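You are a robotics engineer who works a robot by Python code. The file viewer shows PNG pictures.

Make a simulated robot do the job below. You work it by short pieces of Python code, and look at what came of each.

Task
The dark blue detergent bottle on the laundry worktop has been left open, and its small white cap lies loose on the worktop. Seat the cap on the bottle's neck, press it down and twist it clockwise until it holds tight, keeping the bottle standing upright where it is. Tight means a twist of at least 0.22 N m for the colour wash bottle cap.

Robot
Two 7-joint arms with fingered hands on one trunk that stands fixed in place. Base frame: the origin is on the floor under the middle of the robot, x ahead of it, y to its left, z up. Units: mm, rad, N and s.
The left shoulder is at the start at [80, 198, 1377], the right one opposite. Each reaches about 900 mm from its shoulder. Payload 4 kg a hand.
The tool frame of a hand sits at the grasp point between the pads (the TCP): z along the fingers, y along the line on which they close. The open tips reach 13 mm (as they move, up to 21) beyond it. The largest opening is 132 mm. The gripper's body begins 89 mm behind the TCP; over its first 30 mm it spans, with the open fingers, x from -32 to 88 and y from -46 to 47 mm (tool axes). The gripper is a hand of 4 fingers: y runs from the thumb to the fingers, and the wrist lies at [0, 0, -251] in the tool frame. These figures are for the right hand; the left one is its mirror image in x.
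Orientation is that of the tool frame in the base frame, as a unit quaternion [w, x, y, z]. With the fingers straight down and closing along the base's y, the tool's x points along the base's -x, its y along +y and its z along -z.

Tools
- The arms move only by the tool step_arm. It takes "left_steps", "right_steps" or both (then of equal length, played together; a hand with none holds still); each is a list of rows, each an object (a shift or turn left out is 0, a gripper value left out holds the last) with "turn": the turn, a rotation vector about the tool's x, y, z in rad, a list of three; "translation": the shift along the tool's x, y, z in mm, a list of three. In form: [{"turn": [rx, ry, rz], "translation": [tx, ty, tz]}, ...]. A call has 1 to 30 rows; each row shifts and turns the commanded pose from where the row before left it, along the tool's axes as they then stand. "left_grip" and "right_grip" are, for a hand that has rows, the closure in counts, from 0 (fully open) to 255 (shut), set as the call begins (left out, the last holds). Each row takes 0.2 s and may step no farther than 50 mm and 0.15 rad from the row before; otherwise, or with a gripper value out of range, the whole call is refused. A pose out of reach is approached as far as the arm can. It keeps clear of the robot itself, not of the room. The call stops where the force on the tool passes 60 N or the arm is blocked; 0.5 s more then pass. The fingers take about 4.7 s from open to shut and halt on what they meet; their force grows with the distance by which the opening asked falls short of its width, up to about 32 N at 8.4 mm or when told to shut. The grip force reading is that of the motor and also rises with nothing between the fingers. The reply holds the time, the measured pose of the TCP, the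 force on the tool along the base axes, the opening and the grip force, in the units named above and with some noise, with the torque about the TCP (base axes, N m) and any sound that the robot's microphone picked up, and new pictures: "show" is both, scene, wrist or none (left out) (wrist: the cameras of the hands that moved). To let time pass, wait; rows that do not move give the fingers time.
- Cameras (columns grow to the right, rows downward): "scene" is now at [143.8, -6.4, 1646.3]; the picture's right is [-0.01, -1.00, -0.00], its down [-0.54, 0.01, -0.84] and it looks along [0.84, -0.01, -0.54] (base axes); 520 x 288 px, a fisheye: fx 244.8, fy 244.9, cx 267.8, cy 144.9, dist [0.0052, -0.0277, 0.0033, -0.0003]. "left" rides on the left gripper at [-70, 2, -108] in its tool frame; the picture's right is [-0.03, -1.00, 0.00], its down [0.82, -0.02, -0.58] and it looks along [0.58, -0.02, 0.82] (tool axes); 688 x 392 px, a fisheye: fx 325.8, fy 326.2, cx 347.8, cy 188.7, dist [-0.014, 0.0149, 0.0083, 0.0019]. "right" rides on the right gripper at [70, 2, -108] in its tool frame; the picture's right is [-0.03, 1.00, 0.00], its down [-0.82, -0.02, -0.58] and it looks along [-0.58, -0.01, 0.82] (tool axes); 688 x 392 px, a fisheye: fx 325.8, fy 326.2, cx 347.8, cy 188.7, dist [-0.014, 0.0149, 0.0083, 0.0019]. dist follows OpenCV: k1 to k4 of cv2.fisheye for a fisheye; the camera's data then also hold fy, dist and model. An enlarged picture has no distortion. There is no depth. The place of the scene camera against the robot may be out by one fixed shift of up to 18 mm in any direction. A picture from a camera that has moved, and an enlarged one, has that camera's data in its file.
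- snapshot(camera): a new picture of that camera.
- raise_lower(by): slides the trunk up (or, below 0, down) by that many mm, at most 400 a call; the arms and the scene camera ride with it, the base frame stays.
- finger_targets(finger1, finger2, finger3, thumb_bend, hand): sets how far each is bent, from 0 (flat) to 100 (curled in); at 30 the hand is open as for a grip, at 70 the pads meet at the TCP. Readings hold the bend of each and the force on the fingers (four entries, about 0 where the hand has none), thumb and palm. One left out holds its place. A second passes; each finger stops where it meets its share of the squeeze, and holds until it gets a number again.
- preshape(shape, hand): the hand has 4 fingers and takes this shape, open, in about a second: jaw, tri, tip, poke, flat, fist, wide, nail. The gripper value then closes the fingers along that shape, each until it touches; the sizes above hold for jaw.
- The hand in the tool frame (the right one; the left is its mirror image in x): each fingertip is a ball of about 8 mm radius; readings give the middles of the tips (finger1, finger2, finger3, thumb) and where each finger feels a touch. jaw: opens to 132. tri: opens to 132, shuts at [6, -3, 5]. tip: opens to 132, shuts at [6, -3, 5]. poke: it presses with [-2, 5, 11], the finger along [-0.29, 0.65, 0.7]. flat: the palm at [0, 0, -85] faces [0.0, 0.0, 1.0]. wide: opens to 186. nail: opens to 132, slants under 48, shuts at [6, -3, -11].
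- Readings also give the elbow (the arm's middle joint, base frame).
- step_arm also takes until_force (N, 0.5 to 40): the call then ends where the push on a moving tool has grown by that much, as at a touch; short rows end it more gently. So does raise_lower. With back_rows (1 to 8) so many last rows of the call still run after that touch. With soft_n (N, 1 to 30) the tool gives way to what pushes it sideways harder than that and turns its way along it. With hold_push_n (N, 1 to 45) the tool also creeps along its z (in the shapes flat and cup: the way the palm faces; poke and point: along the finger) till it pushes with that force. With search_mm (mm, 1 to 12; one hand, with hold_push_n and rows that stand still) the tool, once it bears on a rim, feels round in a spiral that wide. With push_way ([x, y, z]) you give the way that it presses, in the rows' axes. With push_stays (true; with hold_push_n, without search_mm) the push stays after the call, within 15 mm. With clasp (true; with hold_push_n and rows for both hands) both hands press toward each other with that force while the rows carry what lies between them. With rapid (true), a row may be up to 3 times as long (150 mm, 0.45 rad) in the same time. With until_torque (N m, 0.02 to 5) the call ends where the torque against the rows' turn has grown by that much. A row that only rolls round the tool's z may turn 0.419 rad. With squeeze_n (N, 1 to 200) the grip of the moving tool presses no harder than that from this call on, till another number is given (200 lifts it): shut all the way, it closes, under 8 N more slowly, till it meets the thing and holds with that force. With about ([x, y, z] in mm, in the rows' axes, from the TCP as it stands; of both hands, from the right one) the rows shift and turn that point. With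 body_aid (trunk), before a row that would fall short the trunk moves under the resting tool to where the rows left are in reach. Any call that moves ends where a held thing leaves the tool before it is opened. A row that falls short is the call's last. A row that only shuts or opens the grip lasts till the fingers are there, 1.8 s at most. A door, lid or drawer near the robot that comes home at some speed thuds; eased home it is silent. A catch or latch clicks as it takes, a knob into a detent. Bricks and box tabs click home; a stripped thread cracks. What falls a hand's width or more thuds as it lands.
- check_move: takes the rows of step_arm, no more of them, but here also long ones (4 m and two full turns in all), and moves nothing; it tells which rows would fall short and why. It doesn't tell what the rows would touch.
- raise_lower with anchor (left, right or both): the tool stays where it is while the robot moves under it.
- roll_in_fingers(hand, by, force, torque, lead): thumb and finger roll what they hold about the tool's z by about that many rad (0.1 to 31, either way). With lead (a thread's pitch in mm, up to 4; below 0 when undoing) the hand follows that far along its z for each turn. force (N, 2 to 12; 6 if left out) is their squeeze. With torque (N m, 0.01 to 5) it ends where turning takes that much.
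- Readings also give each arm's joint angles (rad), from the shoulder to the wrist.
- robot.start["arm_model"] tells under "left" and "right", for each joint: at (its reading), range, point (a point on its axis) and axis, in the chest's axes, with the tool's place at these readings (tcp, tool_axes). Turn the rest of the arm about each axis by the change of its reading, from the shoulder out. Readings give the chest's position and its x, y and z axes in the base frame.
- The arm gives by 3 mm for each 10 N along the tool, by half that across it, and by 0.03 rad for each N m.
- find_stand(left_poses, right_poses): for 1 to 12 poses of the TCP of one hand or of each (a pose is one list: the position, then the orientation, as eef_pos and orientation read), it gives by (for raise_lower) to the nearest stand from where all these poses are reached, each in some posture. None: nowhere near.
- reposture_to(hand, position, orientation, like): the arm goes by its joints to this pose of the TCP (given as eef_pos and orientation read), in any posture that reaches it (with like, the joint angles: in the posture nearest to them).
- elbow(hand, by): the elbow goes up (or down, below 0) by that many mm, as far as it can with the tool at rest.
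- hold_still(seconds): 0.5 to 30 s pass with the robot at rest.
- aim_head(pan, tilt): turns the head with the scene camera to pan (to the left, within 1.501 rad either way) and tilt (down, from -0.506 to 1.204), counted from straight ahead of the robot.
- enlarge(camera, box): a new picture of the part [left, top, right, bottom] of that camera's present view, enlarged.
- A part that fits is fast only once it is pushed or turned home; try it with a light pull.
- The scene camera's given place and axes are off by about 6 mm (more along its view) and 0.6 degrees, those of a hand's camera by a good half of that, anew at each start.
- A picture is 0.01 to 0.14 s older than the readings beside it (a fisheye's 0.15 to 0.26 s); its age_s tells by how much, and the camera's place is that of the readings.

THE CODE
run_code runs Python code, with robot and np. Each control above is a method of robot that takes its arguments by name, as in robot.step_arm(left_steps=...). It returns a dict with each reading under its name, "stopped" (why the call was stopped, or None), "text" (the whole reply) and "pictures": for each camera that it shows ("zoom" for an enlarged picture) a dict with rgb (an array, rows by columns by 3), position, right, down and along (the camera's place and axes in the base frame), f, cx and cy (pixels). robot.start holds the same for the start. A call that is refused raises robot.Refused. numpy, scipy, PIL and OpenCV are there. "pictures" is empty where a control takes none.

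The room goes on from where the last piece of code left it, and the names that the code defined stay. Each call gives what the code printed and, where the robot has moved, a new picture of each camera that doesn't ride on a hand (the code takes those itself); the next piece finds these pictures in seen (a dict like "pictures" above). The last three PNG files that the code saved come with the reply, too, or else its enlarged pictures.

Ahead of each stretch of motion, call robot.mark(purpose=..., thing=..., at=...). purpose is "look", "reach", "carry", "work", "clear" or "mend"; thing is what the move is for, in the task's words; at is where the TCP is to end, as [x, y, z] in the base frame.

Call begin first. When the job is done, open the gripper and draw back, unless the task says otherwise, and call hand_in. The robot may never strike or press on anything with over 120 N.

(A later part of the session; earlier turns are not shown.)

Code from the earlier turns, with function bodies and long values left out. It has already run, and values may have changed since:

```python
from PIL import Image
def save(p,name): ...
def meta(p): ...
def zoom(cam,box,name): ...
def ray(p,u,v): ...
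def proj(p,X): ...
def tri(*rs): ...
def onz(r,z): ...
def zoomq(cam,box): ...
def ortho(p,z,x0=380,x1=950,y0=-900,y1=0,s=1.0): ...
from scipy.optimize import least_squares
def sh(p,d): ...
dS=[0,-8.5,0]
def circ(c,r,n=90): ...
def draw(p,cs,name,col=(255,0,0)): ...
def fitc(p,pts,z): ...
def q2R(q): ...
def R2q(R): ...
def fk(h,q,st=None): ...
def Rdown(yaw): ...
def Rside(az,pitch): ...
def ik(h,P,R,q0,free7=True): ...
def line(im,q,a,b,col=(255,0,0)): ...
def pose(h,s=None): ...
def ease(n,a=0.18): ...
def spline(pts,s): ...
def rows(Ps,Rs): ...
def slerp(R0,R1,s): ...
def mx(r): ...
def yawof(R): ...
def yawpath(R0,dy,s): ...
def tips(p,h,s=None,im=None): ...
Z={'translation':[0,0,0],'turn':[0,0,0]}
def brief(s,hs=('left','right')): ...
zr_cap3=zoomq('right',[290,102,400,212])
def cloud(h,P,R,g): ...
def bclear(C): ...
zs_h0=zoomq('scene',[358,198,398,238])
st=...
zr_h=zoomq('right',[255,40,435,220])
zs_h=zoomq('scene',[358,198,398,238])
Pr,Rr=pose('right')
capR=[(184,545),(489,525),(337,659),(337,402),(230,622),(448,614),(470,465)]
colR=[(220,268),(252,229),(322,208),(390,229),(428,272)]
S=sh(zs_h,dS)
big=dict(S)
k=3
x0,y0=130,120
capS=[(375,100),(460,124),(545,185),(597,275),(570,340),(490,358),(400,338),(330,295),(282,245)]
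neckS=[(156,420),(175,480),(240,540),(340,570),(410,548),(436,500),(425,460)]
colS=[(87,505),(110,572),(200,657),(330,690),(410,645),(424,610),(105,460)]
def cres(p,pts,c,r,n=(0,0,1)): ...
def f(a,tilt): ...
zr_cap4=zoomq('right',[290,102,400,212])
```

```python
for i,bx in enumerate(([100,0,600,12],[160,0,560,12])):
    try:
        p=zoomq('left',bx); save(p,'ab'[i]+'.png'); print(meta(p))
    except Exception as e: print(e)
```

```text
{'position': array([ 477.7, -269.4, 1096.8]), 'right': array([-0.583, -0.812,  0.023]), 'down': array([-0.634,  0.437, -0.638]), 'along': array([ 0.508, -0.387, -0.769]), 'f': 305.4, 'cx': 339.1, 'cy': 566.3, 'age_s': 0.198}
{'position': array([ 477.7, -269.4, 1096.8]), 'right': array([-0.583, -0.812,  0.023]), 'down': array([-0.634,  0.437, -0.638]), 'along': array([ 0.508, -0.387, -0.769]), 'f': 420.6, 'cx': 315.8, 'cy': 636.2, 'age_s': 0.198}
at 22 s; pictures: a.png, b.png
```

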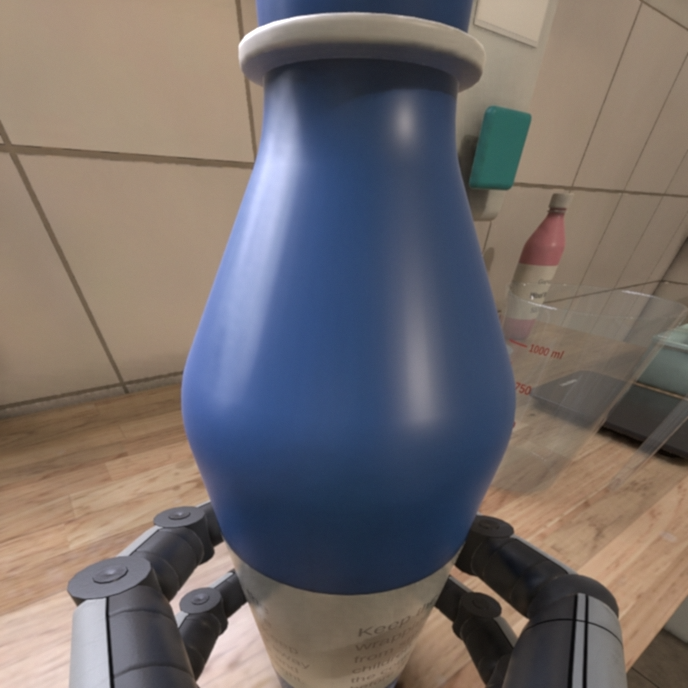

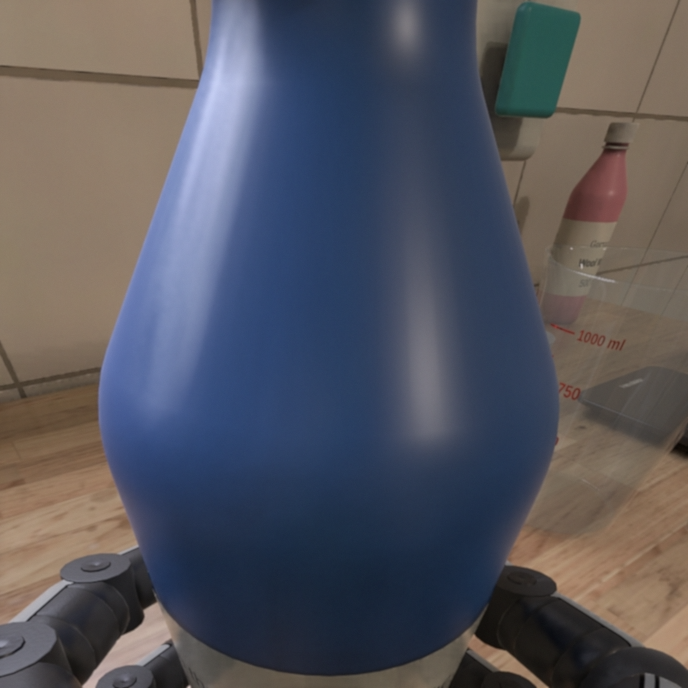

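```python
def lin(h,d,n,a=0.3):
    P,R=pose(h); s=ease(n,a); return rows([P+np.array(d,float)*u for u in s],[R]*(n+1))
robot.mark(purpose='carry',thing='small white cap',at=[545.6,-320,1130])
st=robot.step_arm(right_steps=lin('right',[1.9,2.35,-20],5),show='wrist')
brief(st,('right',))
def bigger(S,x0,y0,w,k):
    b=dict(S); b['rgb']=np.array(Image.fromarray(S['rgb'][y0:y0+w,x0:x0+w]).resize((w*k,w*k),Image.BICUBIC)); b['f']=S['f']*k; b['cx']=(S['cx']-x0+0.5)*k-0.5; b['cy']=(S['cy']-y0+0.5)*k-0.5; return b
zr_h2=zoomq('right',[255,40,435,220]); save(zr_h2,'b.png')
zs_h2=zoomq('scene',[358,198,398,238]); big2=bigger(sh(zs_h2,dS),130,120,260,3); save(big2,'a.png')
save(zoomq('left',[40,0,670,12]),'c.png')
print(zr_h2['position']-zr_h['position'])
```

```text
t 23.3 stopped None
right_eef_pos: [546.1, -321.4, 1144.9]
right_orientation: [0.0, 0.995, -0.103, -0.002]
right_wrist_force: [0.5, 0.9, -0.4]
right_torque: [-0.05, 0.03, 0.01]
right_finger_gap: 11.7
right_grip_force: 21.3
right_bend: [70.0, 70.0, 69.0, 67.0]
right_finger forces: [26.2, 21.9, 27.1, 0.1, 17.1, 0.0]
right_fingertips: [[18.1, 9.8, 3.9], [-18.2, 9.7, 4.6], [-18.2, -11.5, 4.2], [20.3, -8.3, 2.0]]
right_touch: [[13.8, 7.2, 6.1], [-13.8, 7.3, 3.8], [-14.4, -8.1, 3.9], [15.6, -7.1, 2.0]]
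right_joint angles: [0.255, 0.23, 1.595, 0.222, 1.887, 2.817, -2.875]
right joints allow a turn about the tool's z of: [5.934, -0.175]
[  3.3   2.6 -19.3]
at 23 s; pictures: scene, b.png, a.png, c.png
```

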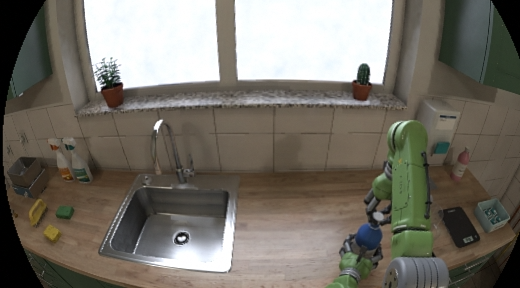

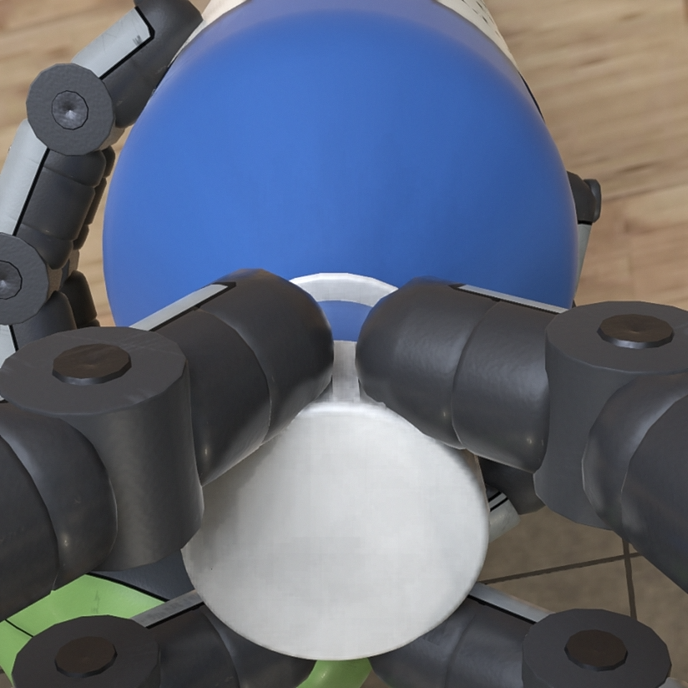

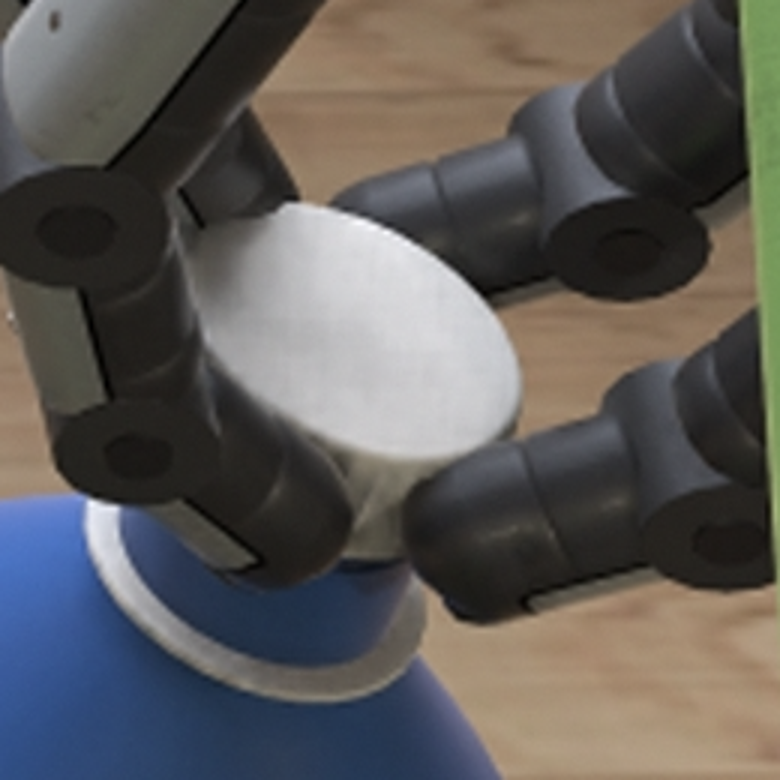

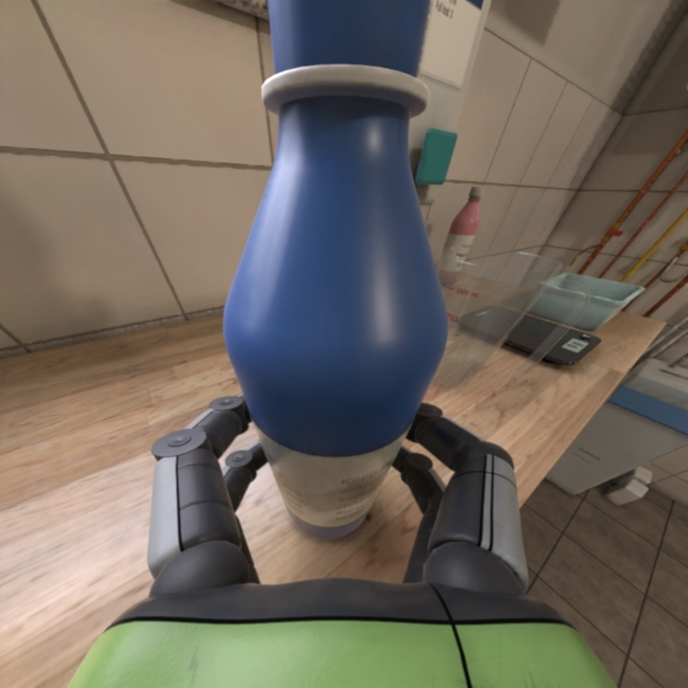

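```python
capS2=[(300,202),(385,226),(470,287),(520,375),(495,438),(415,459),(325,438),(255,395),(208,345)]
colS2=[(u-1,v+3) for u,v in colS]; neckS2=[(u-1,v+3) for u,v in neckS]
colR2=[(291,280),(335,273),(398,289)]
def f2(a):
    c=a[0:3]; n=a[3:6]; d=a[6:9]; rc,rn,rl_,h=16.9,14.13,17.3,16.2; col=n-[0,0,h]
    return np.r_[cres(zr_h2,capR,c,rc),cres(big2,capS2,c+d,rc),cres(zr_h2,colR2,col,rl_),cres(big2,colS2,col+d,rl_),cres(big2,neckS2,n+d,rn),d*0.03]
s_=least_squares(f2,[548,-320,1150,548,-320,1129,8,-11,-13]); print(s_.x,np.abs(s_.fun).max(),'neck-cap',s_.x[3:6]-s_.x[:3])
c=s_.x[:3]
print(fitc(zr_h2,[(104,240),(578,240),(150,75),(520,80)],1070))
print(proj(zr_h2,[[c[0],c[1],z] for z in(1150,1113,1070)]))
```

```text
[ 548.814 -319.582 1150.391  547.99  -318.569 1129.07     9.438  -13.573
  -15.598] 0.6776023179003197 neck-cap [ -0.824   1.013 -21.321]
(array([ 552.376, -319.897,   39.333]), np.float64(0.49627874094926483))
[[335.917 537.68 ]
 [339.525 387.903]
 [342.276 273.696]]
at 23 s; pictures: none, as the robot has not moved
```

```python
Pr,Rr=pose('right')
Ps=[Pr,Pr+[-0.3,0.3,-2]]+[Pr+[-0.5,0.6,-2-2*k] for k in range(1,11)]
robot.mark(purpose='carry',thing='small white cap',at=[545.6,-320.8,1128])
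st=robot.step_arm(right_steps=rows(Ps,[Rr]*len(Ps)),until_force=5,show='wrist')
brief(st)
def look():
    global zr_k,big_k
    zr_k=zoomq('right',[255,40,435,220]); save(zr_k,'b.png')
    big_k=bigger(sh(zoomq('scene',[358,198,398,238]),dS),90,130,260,3); save(big_k,'a.png')
    save(zoomq('left',[0,0,688,12]),'c.png')
look()
```

```text
t 25.7 stopped stopped in row 9 (right hand): the force on the tool changed by as much as was asked; the commanded pose now lies on the row's line, as far along as the tool got
left_eef_pos: [547.9, -321.6, 1000.3]
left_orientation: [0.577, 0.247, 0.755, -0.188]
left_wrist_force: [1.3, 0.1, 0.3]
left_torque: [0.09, 0.01, -0.01]
left_finger_gap: 68.2
left_grip_force: 17.6
left_bend: [49.0, 48.0, 49.0, 50.0]
left_finger forces: [16.4, 16.4, 14.7, 0.0, 16.5, 0.0]
left_fingertips: [[-17.8, 42.2, 5.7], [18.0, 45.5, 5.4], [17.9, -42.9, 5.2], [-18.2, -40.8, 6.2]]
left_touch: [[-18.5, 38.1, 3.6], [18.1, 40.0, 6.2], [18.6, -37.3, 5.9], [-18.2, -36.9, 0.6]]
left_joint angles: [-0.949, 0.241, 0.283, 1.103, 2.229, 0.522, -0.892]
right_eef_pos: [546.1, -321.3, 1132.1]
right_orientation: [0.005, 0.995, -0.103, -0.003]
right_wrist_force: [-1.6, 0.8, 1.3]
right_torque: [-0.17, 0.06, -0.01]
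right_finger_gap: 11.4
right_grip_force: 21.6
right_bend: [70.0, 70.0, 69.0, 67.0]
right_finger forces: [26.6, 23.1, 28.1, 0.1, 17.8, 0.0]
right_fingertips: [[18.1, 9.8, 3.9], [-18.2, 9.7, 4.6], [-18.2, -11.5, 4.2], [20.3, -8.3, 2.0]]
right_touch: [[14.2, 7.3, 7.4], [-13.9, 7.3, 5.4], [-14.9, -9.3, 5.3], [15.2, -6.9, 2.5]]
right_joint angles: [0.253, 0.19, 1.578, 0.264, 1.936, 2.752, -2.817]
right joints allow a turn about the tool's z of: [5.934, -0.175]
stopped in row 9 (right hand): the force on the tool changed by as much as was asked; the commanded pose now lies on the row's line, as far along as the tool got
at 26 s; pictures: scene, b.png, a.png, c.png
```

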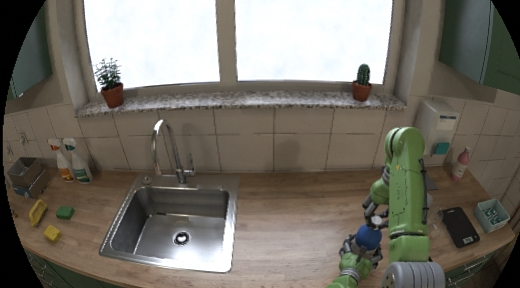

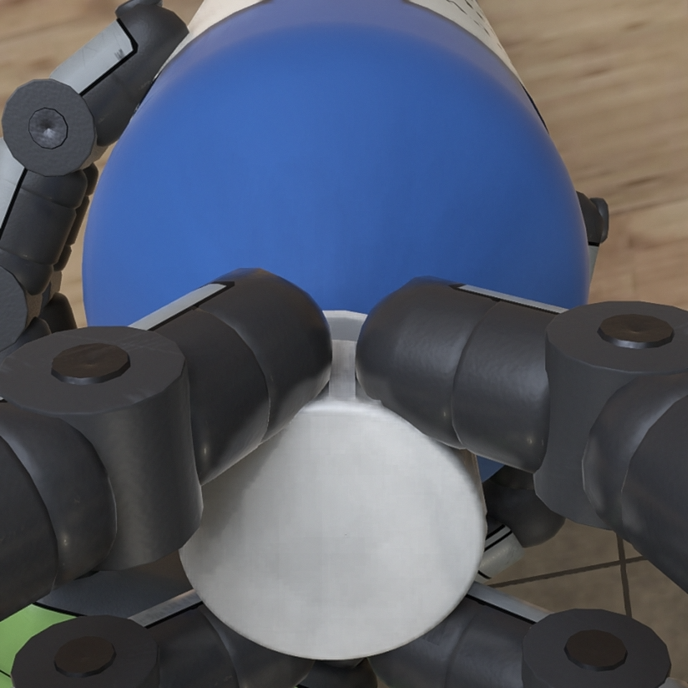

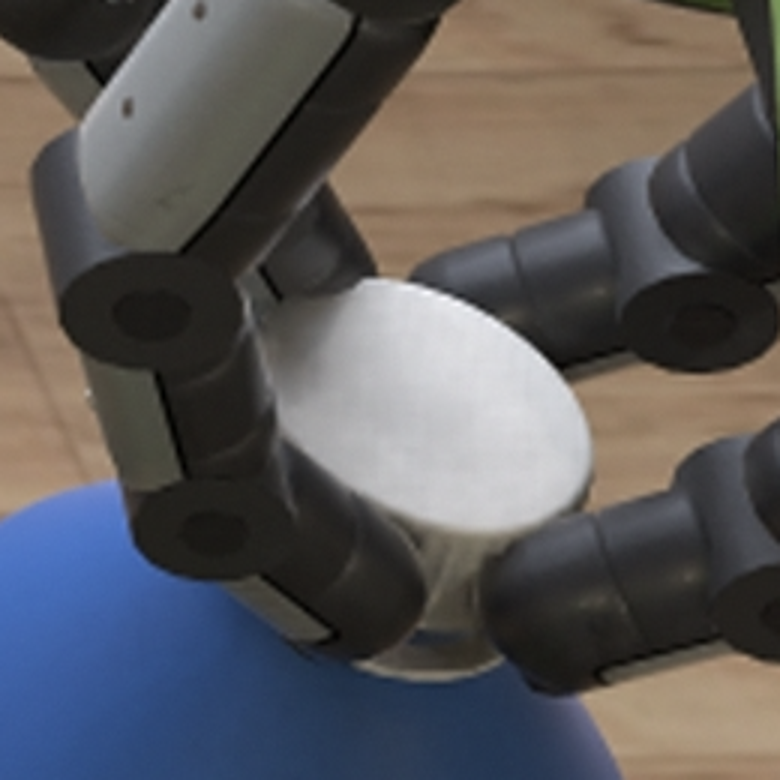

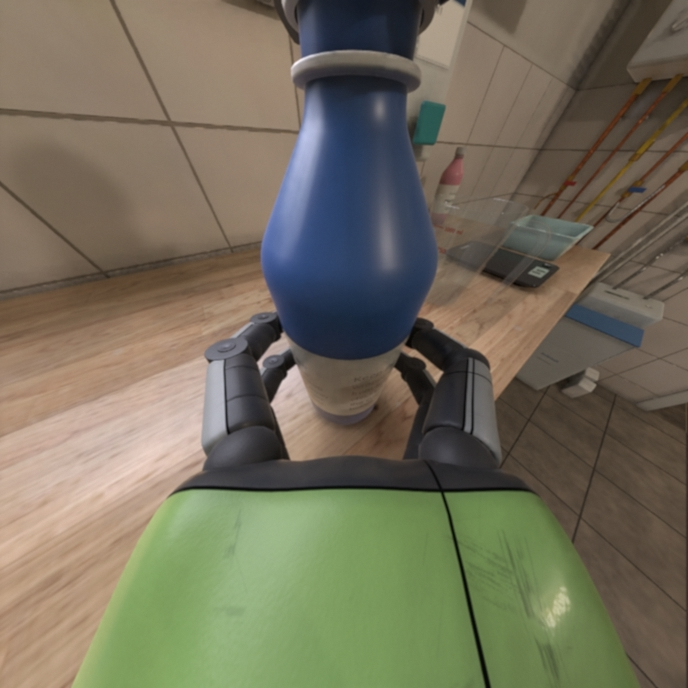

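```python
st_seat=st; yaw_seat=yawof(pose('right')[1])
robot.mark(purpose='work',thing='small white cap',at=[546,-321,1128])
turns=[0.08,0.15]+[0.2]*12+[0.17,0.15]+[0.13]*14
st=robot.step_arm(right_steps=[{'turn':[0,0,t]} for t in turns],hold_push_n=10,until_torque=0.18,about=[0,-1.0,0],show='wrist')
brief(st); print(sum(turns),(yaw_seat-yawof(pose('right')[1]))%(2*np.pi))
look()
```

```text
t 32.1 stopped stopped in row 30 (right hand): the torque grew by the amount asked; the commanded pose is now the measured one
left_eef_pos: [549.3, -321.4, 1001.3]
left_orientation: [0.576, 0.246, 0.757, -0.186]
left_wrist_force: [-0.9, -0.4, 1.0]
left_torque: [0.03, 0.05, 0.05]
left_finger_gap: 68.2
left_grip_force: 17.4
left_bend: [49.0, 48.0, 49.0, 50.0]
left_finger forces: [16.1, 16.3, 15.8, 0.1, 16.8, 0.0]
left_fingertips: [[-17.8, 42.2, 5.7], [18.0, 45.5, 5.4], [17.9, -42.9, 5.2], [-18.2, -40.8, 6.2]]
left_touch: [[-19.2, 36.8, 3.4], [18.2, 39.8, 6.0], [19.1, -38.8, 4.7], [-18.4, -36.7, -0.2]]
left_joint angles: [-0.948, 0.237, 0.288, 1.101, 2.241, 0.522, -0.904]
right_eef_pos: [547.2, -320.7, 1127.7]
right_orientation: [0.001, 0.717, 0.697, -0.002]
right_wrist_force: [1.0, -0.7, 0.4]
right_torque: [0.03, 0.04, -0.11]
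right_finger_gap: 11.0
right_grip_force: 22.1
right_bend: [70.0, 70.0, 69.0, 67.0]
right_finger forces: [33.6, 30.2, 29.0, 0.0, 20.4, 0.1]
right_fingertips: [[17.6, 9.1, 3.8], [-18.3, 8.0, 3.1], [-18.2, -11.5, 4.2], [20.3, -8.3, 2.0]]
right_touch: [[15.0, 7.0, 4.1], [-14.1, 7.3, 4.8], [-14.7, -8.9, 4.2], [16.4, -6.8, 2.3]]
right_joint angles: [0.251, 0.188, 1.496, 0.379, 1.834, 2.866, 1.614]
right joints allow a turn about the tool's z of: [1.396, -4.887]
stopped in row 30 (right hand): the torque grew by the amount asked; the commanded pose is now the measured one
4.7700000000000005 4.534346309537012
at 32 s; pictures: scene, b.png, a.png, c.png
```

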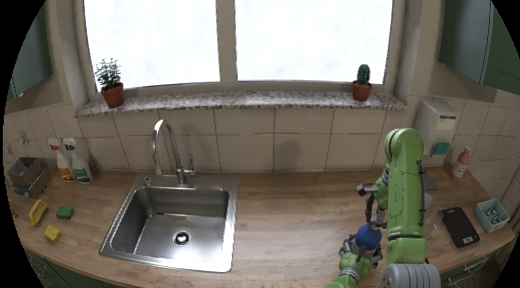

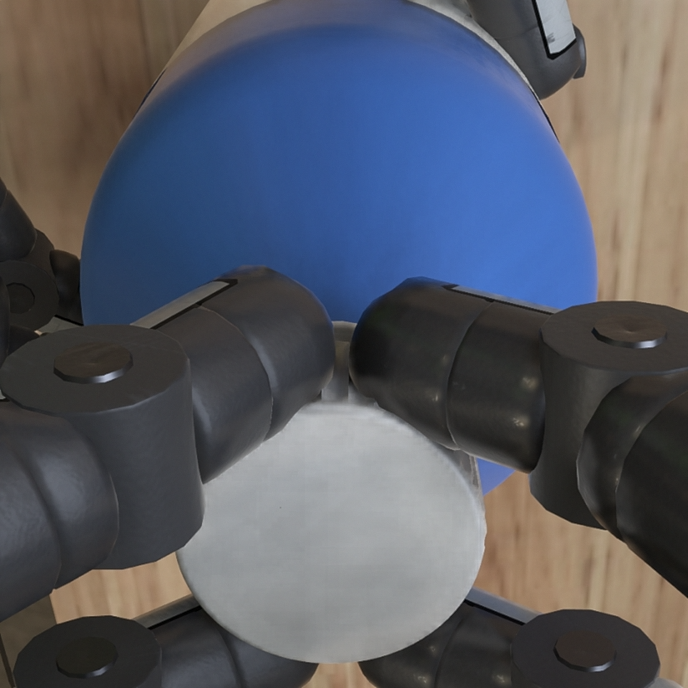

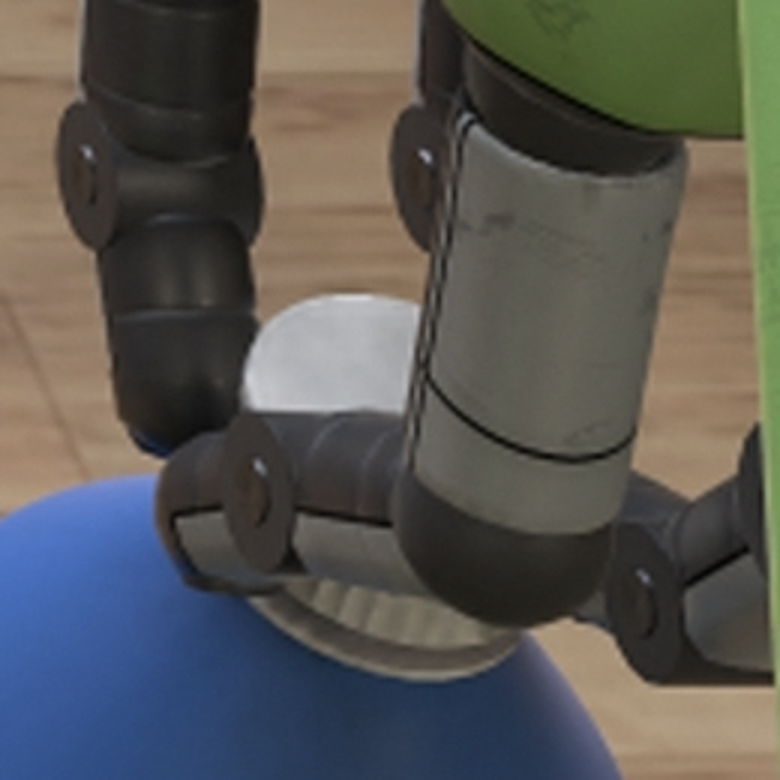

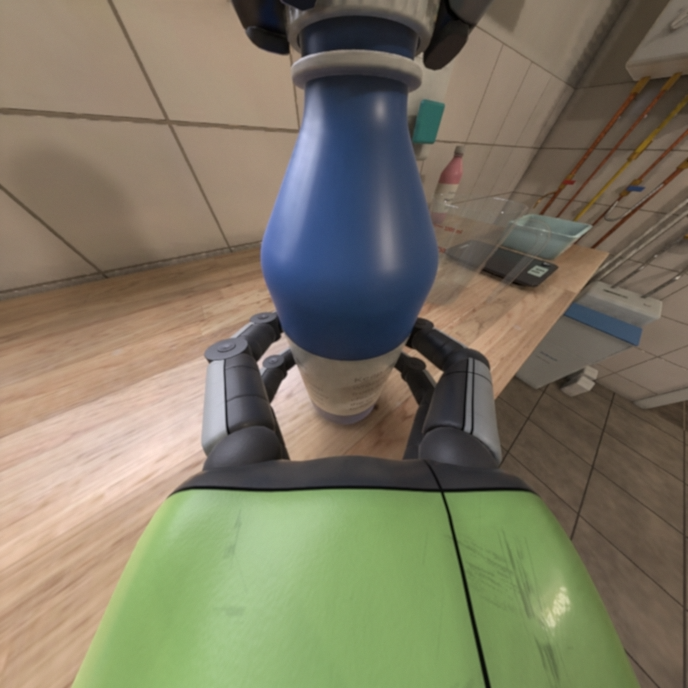

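```python
robot.mark(purpose='work',thing='small white cap',at=[547,-321,1127])
st=robot.step_arm(right_steps=[{'turn':[0,0,0.015]}]*14,hold_push_n=10,until_torque=0.38,about=[0,-1.0,0],show='wrist')
brief(st); print((yaw_seat-yawof(pose('right')[1]))%(2*np.pi))
look()
```

```text
t 36.7 stopped stopped in row 14 (right hand): the torque grew by the amount asked; the commanded pose is now the measured one
left_eef_pos: [549.2, -321.9, 1001.4]
left_orientation: [0.575, 0.253, 0.754, -0.191]
left_wrist_force: [0.8, 0.4, 1.5]
left_torque: [0.0, 0.05, -0.21]
left_finger_gap: 68.1
left_grip_force: 17.9
left_bend: [49.0, 48.0, 49.0, 50.0]
left_finger forces: [17.6, 16.4, 15.0, 0.1, 16.2, 0.0]
left_fingertips: [[-17.8, 42.2, 5.7], [18.0, 45.5, 5.4], [17.9, -42.9, 5.2], [-18.2, -40.8, 6.2]]
left_touch: [[-18.5, 37.5, 4.5], [18.5, 39.9, 5.4], [19.0, -38.0, 5.5], [-17.7, -37.2, 0.9]]
left_joint angles: [-0.939, 0.23, 0.3, 1.096, 2.292, 0.506, -0.948]
right_eef_pos: [547.6, -321.2, 1127.5]
right_orientation: [0.003, 0.776, 0.631, -0.004]
right_wrist_force: [-1.3, -0.2, 1.1]
right_torque: [0.03, 0.02, 0.22]
right_finger_gap: 11.1
right_grip_force: 22.1
right_bend: [71.0, 70.0, 69.0, 67.0]
right_finger forces: [41.9, 25.0, 38.3, 0.0, 19.8, 0.1]
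right_fingertips: [[17.7, 7.4, 2.2], [-18.3, 8.0, 3.1], [-18.2, -11.5, 4.2], [20.3, -8.3, 2.0]]
right_touch: [[14.2, 5.5, 4.9], [-13.3, 6.2, 4.4], [-15.0, -8.8, 4.6], [15.4, -6.9, 2.0]]
right_joint angles: [0.25, 0.19, 1.484, 0.393, 1.817, 2.878, 1.782]
right joints allow a turn about the tool's z of: [1.047, -5.061]
stopped in row 14 (right hand): the torque grew by the amount asked; the commanded pose is now the measured one
4.711447814832443
at 37 s; pictures: scene, b.png, a.png, c.png
```

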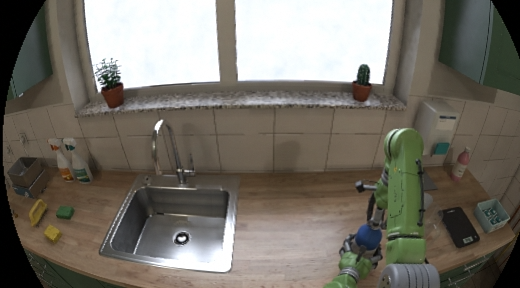

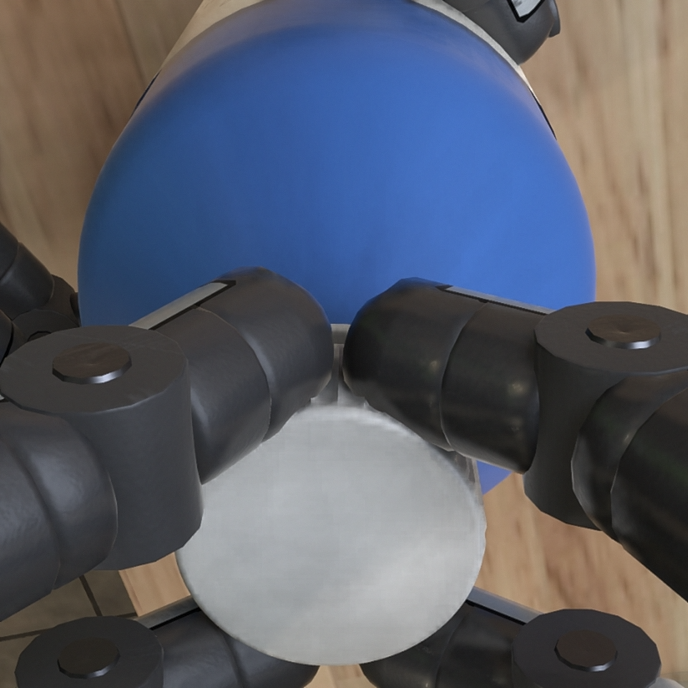

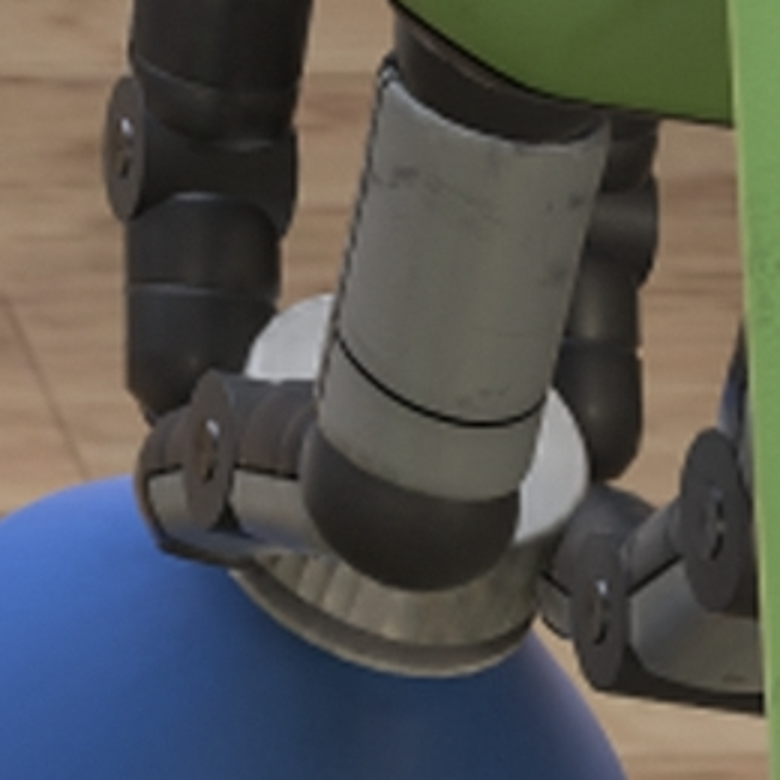

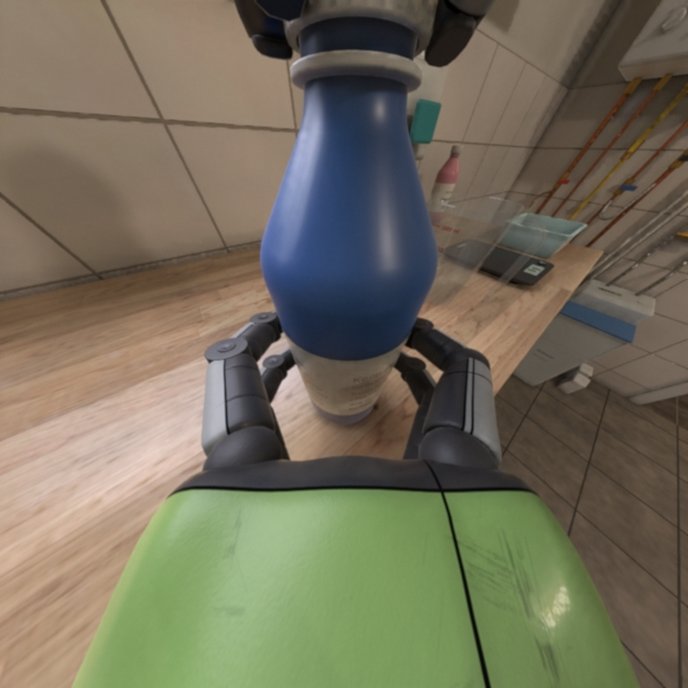

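```python
robot.mark(purpose='work',thing='small white cap',at=[547,-321,1127])
st=robot.step_arm(right_steps=[{'turn':[0,0,0.0125]}]*10,hold_push_n=10,until_torque=0.13,about=[0,-1.0,0],show='wrist')
brief(st); print((yaw_seat-yawof(pose('right')[1]))%(2*np.pi))
look()
```

```text
t 37.9 stopped stopped in row 4 (right hand): the torque grew by the amount asked; the commanded pose is now the measured one
left_eef_pos: [547.6, -321.9, 1000.8]
left_orientation: [0.573, 0.257, 0.754, -0.193]
left_wrist_force: [1.8, 0.3, -0.4]
left_torque: [0.04, 0.06, -0.27]
left_finger_gap: 68.1
left_grip_force: 18.0
left_bend: [49.0, 48.0, 49.0, 50.0]
left_finger forces: [17.6, 16.1, 15.1, 0.1, 16.4, 0.0]
left_fingertips: [[-17.8, 42.2, 5.7], [18.0, 45.5, 5.4], [17.9, -42.9, 5.2], [-18.2, -40.8, 6.2]]
left_touch: [[-17.7, 37.9, 4.0], [18.2, 39.9, 6.2], [18.8, -37.1, 5.6], [-18.2, -36.3, 1.4]]
left_joint angles: [-0.935, 0.229, 0.307, 1.093, 2.316, 0.497, -0.97]
right_eef_pos: [547.5, -321.6, 1126.4]
right_orientation: [0.006, 0.78, 0.625, -0.001]
right_wrist_force: [-1.4, -0.3, 3.5]
right_torque: [-0.01, 0.08, 0.24]
right_finger_gap: 11.0
right_grip_force: 21.8
right_bend: [71.0, 70.0, 69.0, 67.0]
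right_finger forces: [41.7, 24.7, 38.2, 0.0, 20.2, 0.1]
right_fingertips: [[17.7, 7.4, 2.2], [-18.3, 8.0, 3.1], [-18.2, -11.5, 4.2], [20.3, -8.3, 2.0]]
right_touch: [[15.1, 5.5, 5.1], [-13.2, 7.0, 4.0], [-15.1, -9.4, 3.8], [16.1, -6.4, 2.6]]
right_joint angles: [0.25, 0.187, 1.477, 0.41, 1.817, 2.88, 1.794]
right joints allow a turn about the tool's z of: [1.047, -5.061]
stopped in row 4 (right hand): the torque grew by the amount asked; the commanded pose is now the measured one
4.725851291478315
at 38 s; pictures: scene, b.png, a.png, c.png
```

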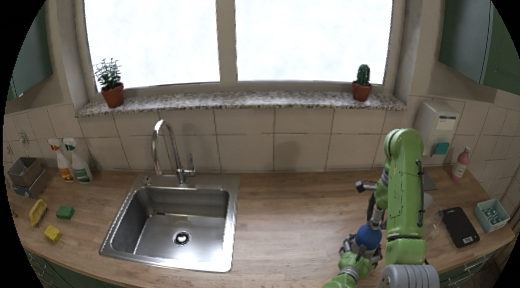

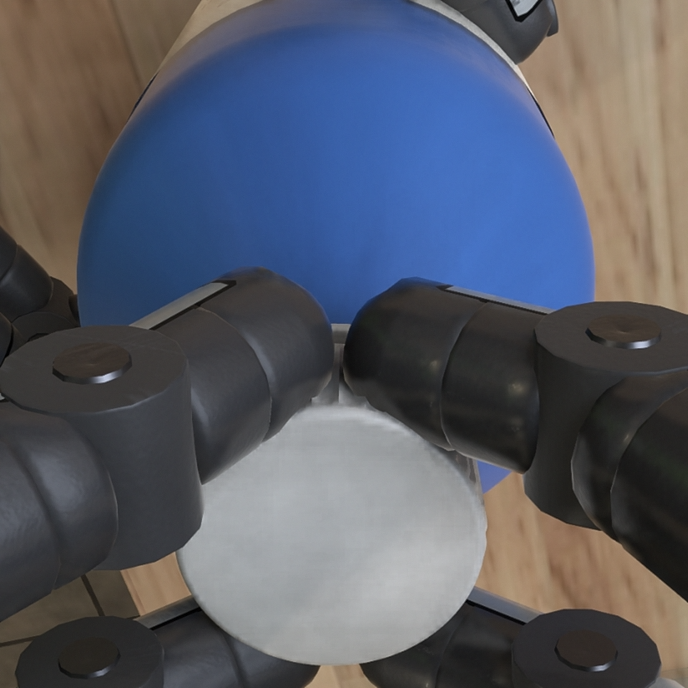

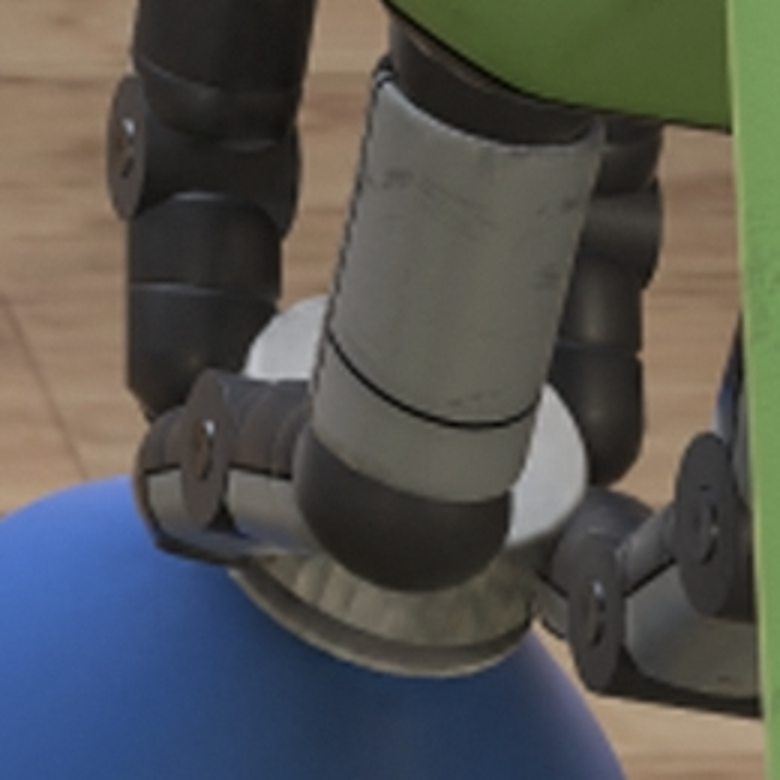

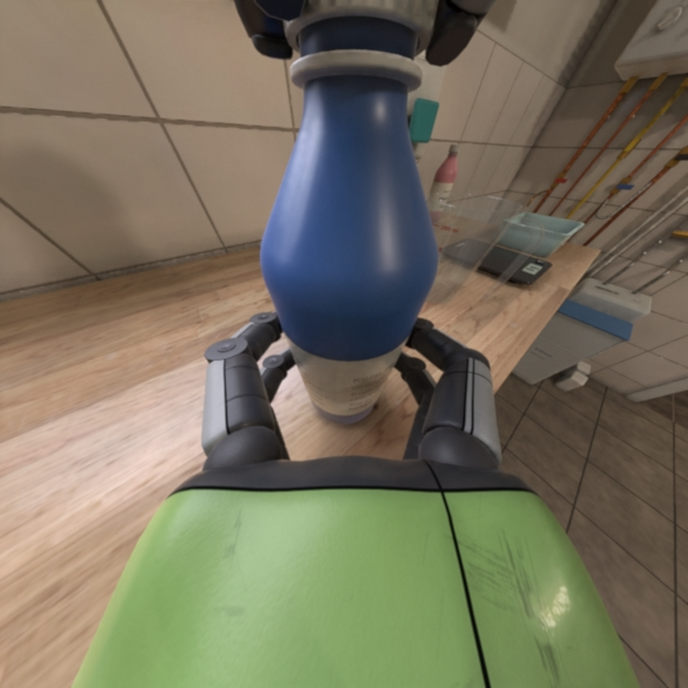

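```python
robot.mark(purpose='work',thing='small white cap',at=[547,-321,1127])
st=robot.step_arm(right_steps=[{'turn':[0,0,0.01]}]*3+[Z]*3,hold_push_n=10,about=[0,-1.0,0],show='wrist')
brief(st); print((yaw_seat-yawof(pose('right')[1]))%(2*np.pi))
look()
```

```text
t 39.3 stopped None
left_eef_pos: [547.5, -321.8, 1000.7]
left_orientation: [0.572, 0.258, 0.754, -0.194]
left_wrist_force: [1.6, 0.0, 0.4]
left_mean force: [2.31, -0.05, 0.0]
left_torque: [0.08, 0.06, -0.32]
left_finger_gap: 68.1
left_grip_force: 18.0
left_bend: [49.0, 48.0, 49.0, 50.0]
left_finger forces: [17.9, 16.1, 14.9, 0.1, 16.3, 0.1]
left_fingertips: [[-17.8, 42.2, 5.7], [18.0, 45.5, 5.4], [17.9, -42.9, 5.2], [-18.2, -40.8, 6.2]]
left_touch: [[-18.0, 38.6, 4.1], [17.7, 40.4, 5.9], [18.7, -38.5, 4.9], [-17.8, -36.7, 1.0]]
left_joint angles: [-0.932, 0.232, 0.305, 1.087, 2.323, 0.49, -0.972]
right_eef_pos: [547.4, -321.4, 1126.1]
right_orientation: [0.008, 0.788, 0.615, -0.001]
right_wrist_force: [-2.3, 0.0, 10.8]
right_mean force: [-2.52, -0.28, 9.93]
right_torque: [0.01, 0.03, 0.37]
right_finger_gap: 11.1
right_grip_force: 21.9
right_bend: [71.0, 70.0, 69.0, 67.0]
right_finger forces: [43.2, 22.0, 42.7, 0.0, 19.7, 0.0]
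right_fingertips: [[17.7, 7.4, 2.2], [-18.3, 8.0, 3.1], [-18.5, -10.3, 3.3], [20.3, -8.3, 2.0]]
right_touch: [[14.9, 6.1, 4.3], [-13.9, 7.1, 3.1], [-15.5, -8.9, 4.2], [16.3, -6.5, 2.4]]
right_joint angles: [0.25, 0.183, 1.463, 0.431, 1.815, 2.882, 1.817]
right joints allow a turn about the tool's z of: [1.047, -5.061]
4.751503373755154
at 39 s; pictures: scene, b.png, a.png, c.png
```

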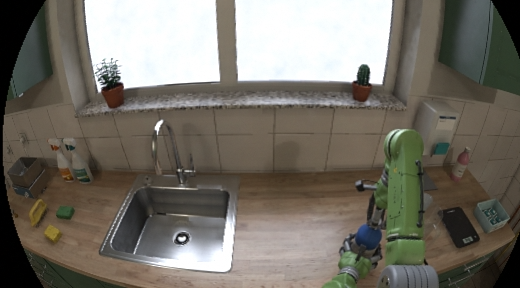

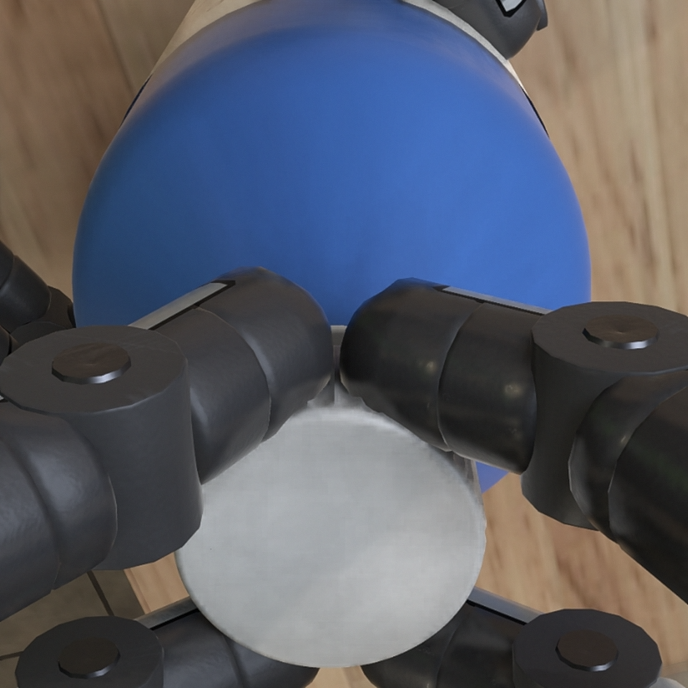

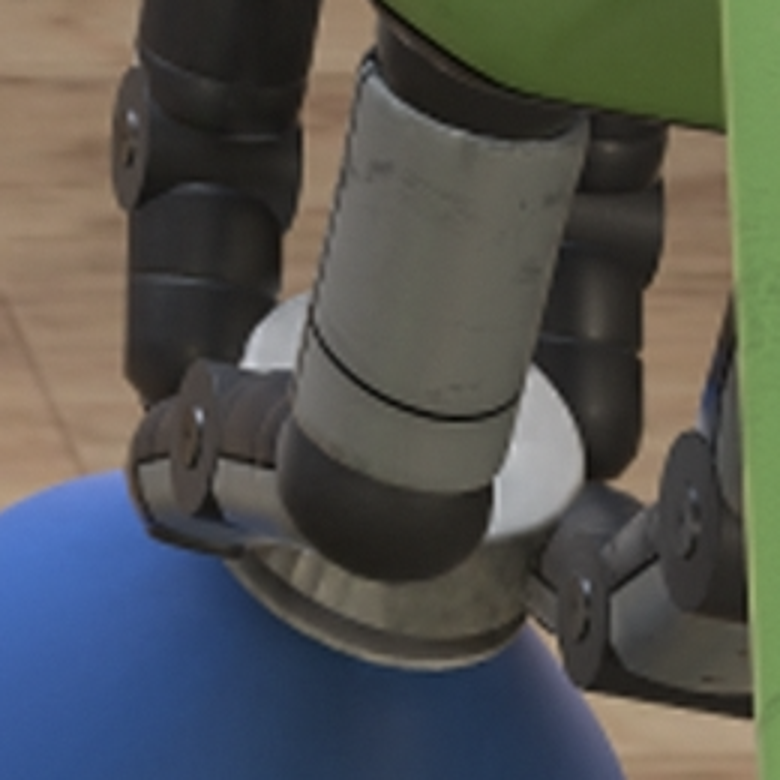

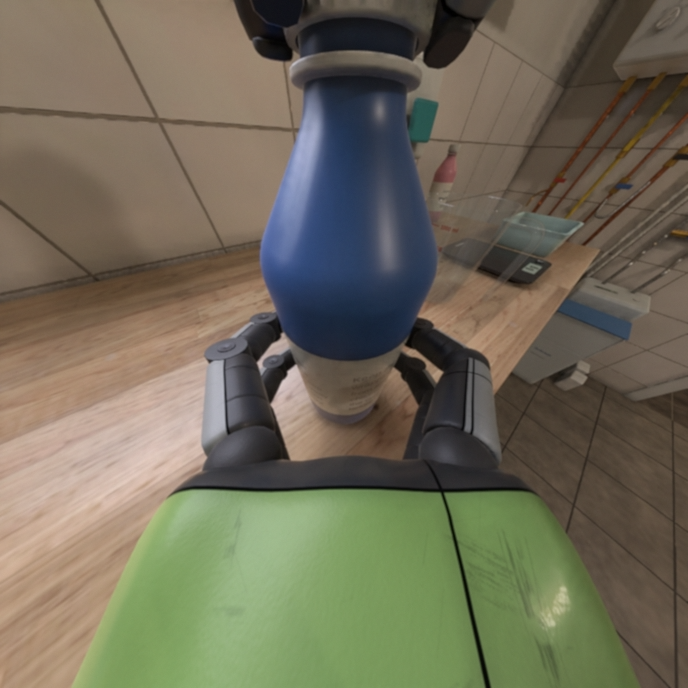

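```python
robot.mark(purpose='work',thing='small white cap',at=[547,-321,1128])
st=robot.step_arm(right_steps=[{'translation':[0,0,-1.6]}]*3+[Z]*2,show='wrist')
brief(st)
look()
```

```text
t 40.4 stopped None
left_eef_pos: [547.5, -322.0, 1000.7]
left_orientation: [0.573, 0.258, 0.754, -0.194]
left_wrist_force: [0.1, 0.5, 1.4]
left_mean force: [-0.06, 1.48, 1.27]
left_torque: [0.03, 0.0, -0.36]
left_finger_gap: 68.1
left_grip_force: 17.8
left_bend: [49.0, 48.0, 49.0, 50.0]
left_finger forces: [17.7, 16.3, 14.9, 0.0, 16.3, 0.0]
left_fingertips: [[-17.8, 42.2, 5.7], [18.0, 45.5, 5.4], [17.9, -42.9, 5.2], [-18.2, -40.8, 6.2]]
left_touch: [[-17.3, 37.6, 3.6], [18.1, 39.5, 6.8], [18.6, -37.8, 5.4], [-17.8, -36.7, 0.4]]
left_joint angles: [-0.934, 0.23, 0.3, 1.087, 2.316, 0.485, -0.963]
right_eef_pos: [547.2, -321.5, 1126.4]
right_orientation: [0.004, 0.79, 0.613, -0.003]
right_wrist_force: [-1.1, -0.8, 0.1]
right_mean force: [-0.49, -0.69, 1.19]
right_torque: [0.05, -0.03, 0.34]
right_finger_gap: 11.0
right_grip_force: 22.1
right_bend: [71.0, 70.0, 69.0, 67.0]
right_finger forces: [44.9, 23.0, 43.2, 0.0, 19.3, 0.0]
right_fingertips: [[17.7, 7.4, 2.2], [-18.1, 9.6, 3.0], [-18.5, -10.3, 3.3], [20.3, -8.3, 2.0]]
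right_touch: [[14.1, 6.1, 4.8], [-14.3, 6.4, 3.3], [-15.2, -9.5, 4.2], [16.2, -7.4, 1.9]]
right_joint angles: [0.25, 0.182, 1.487, 0.391, 1.855, 2.838, 1.861]
right joints allow a turn about the tool's z of: [1.047, -5.061]
at 40 s; pictures: scene, b.png, a.png, c.png
```

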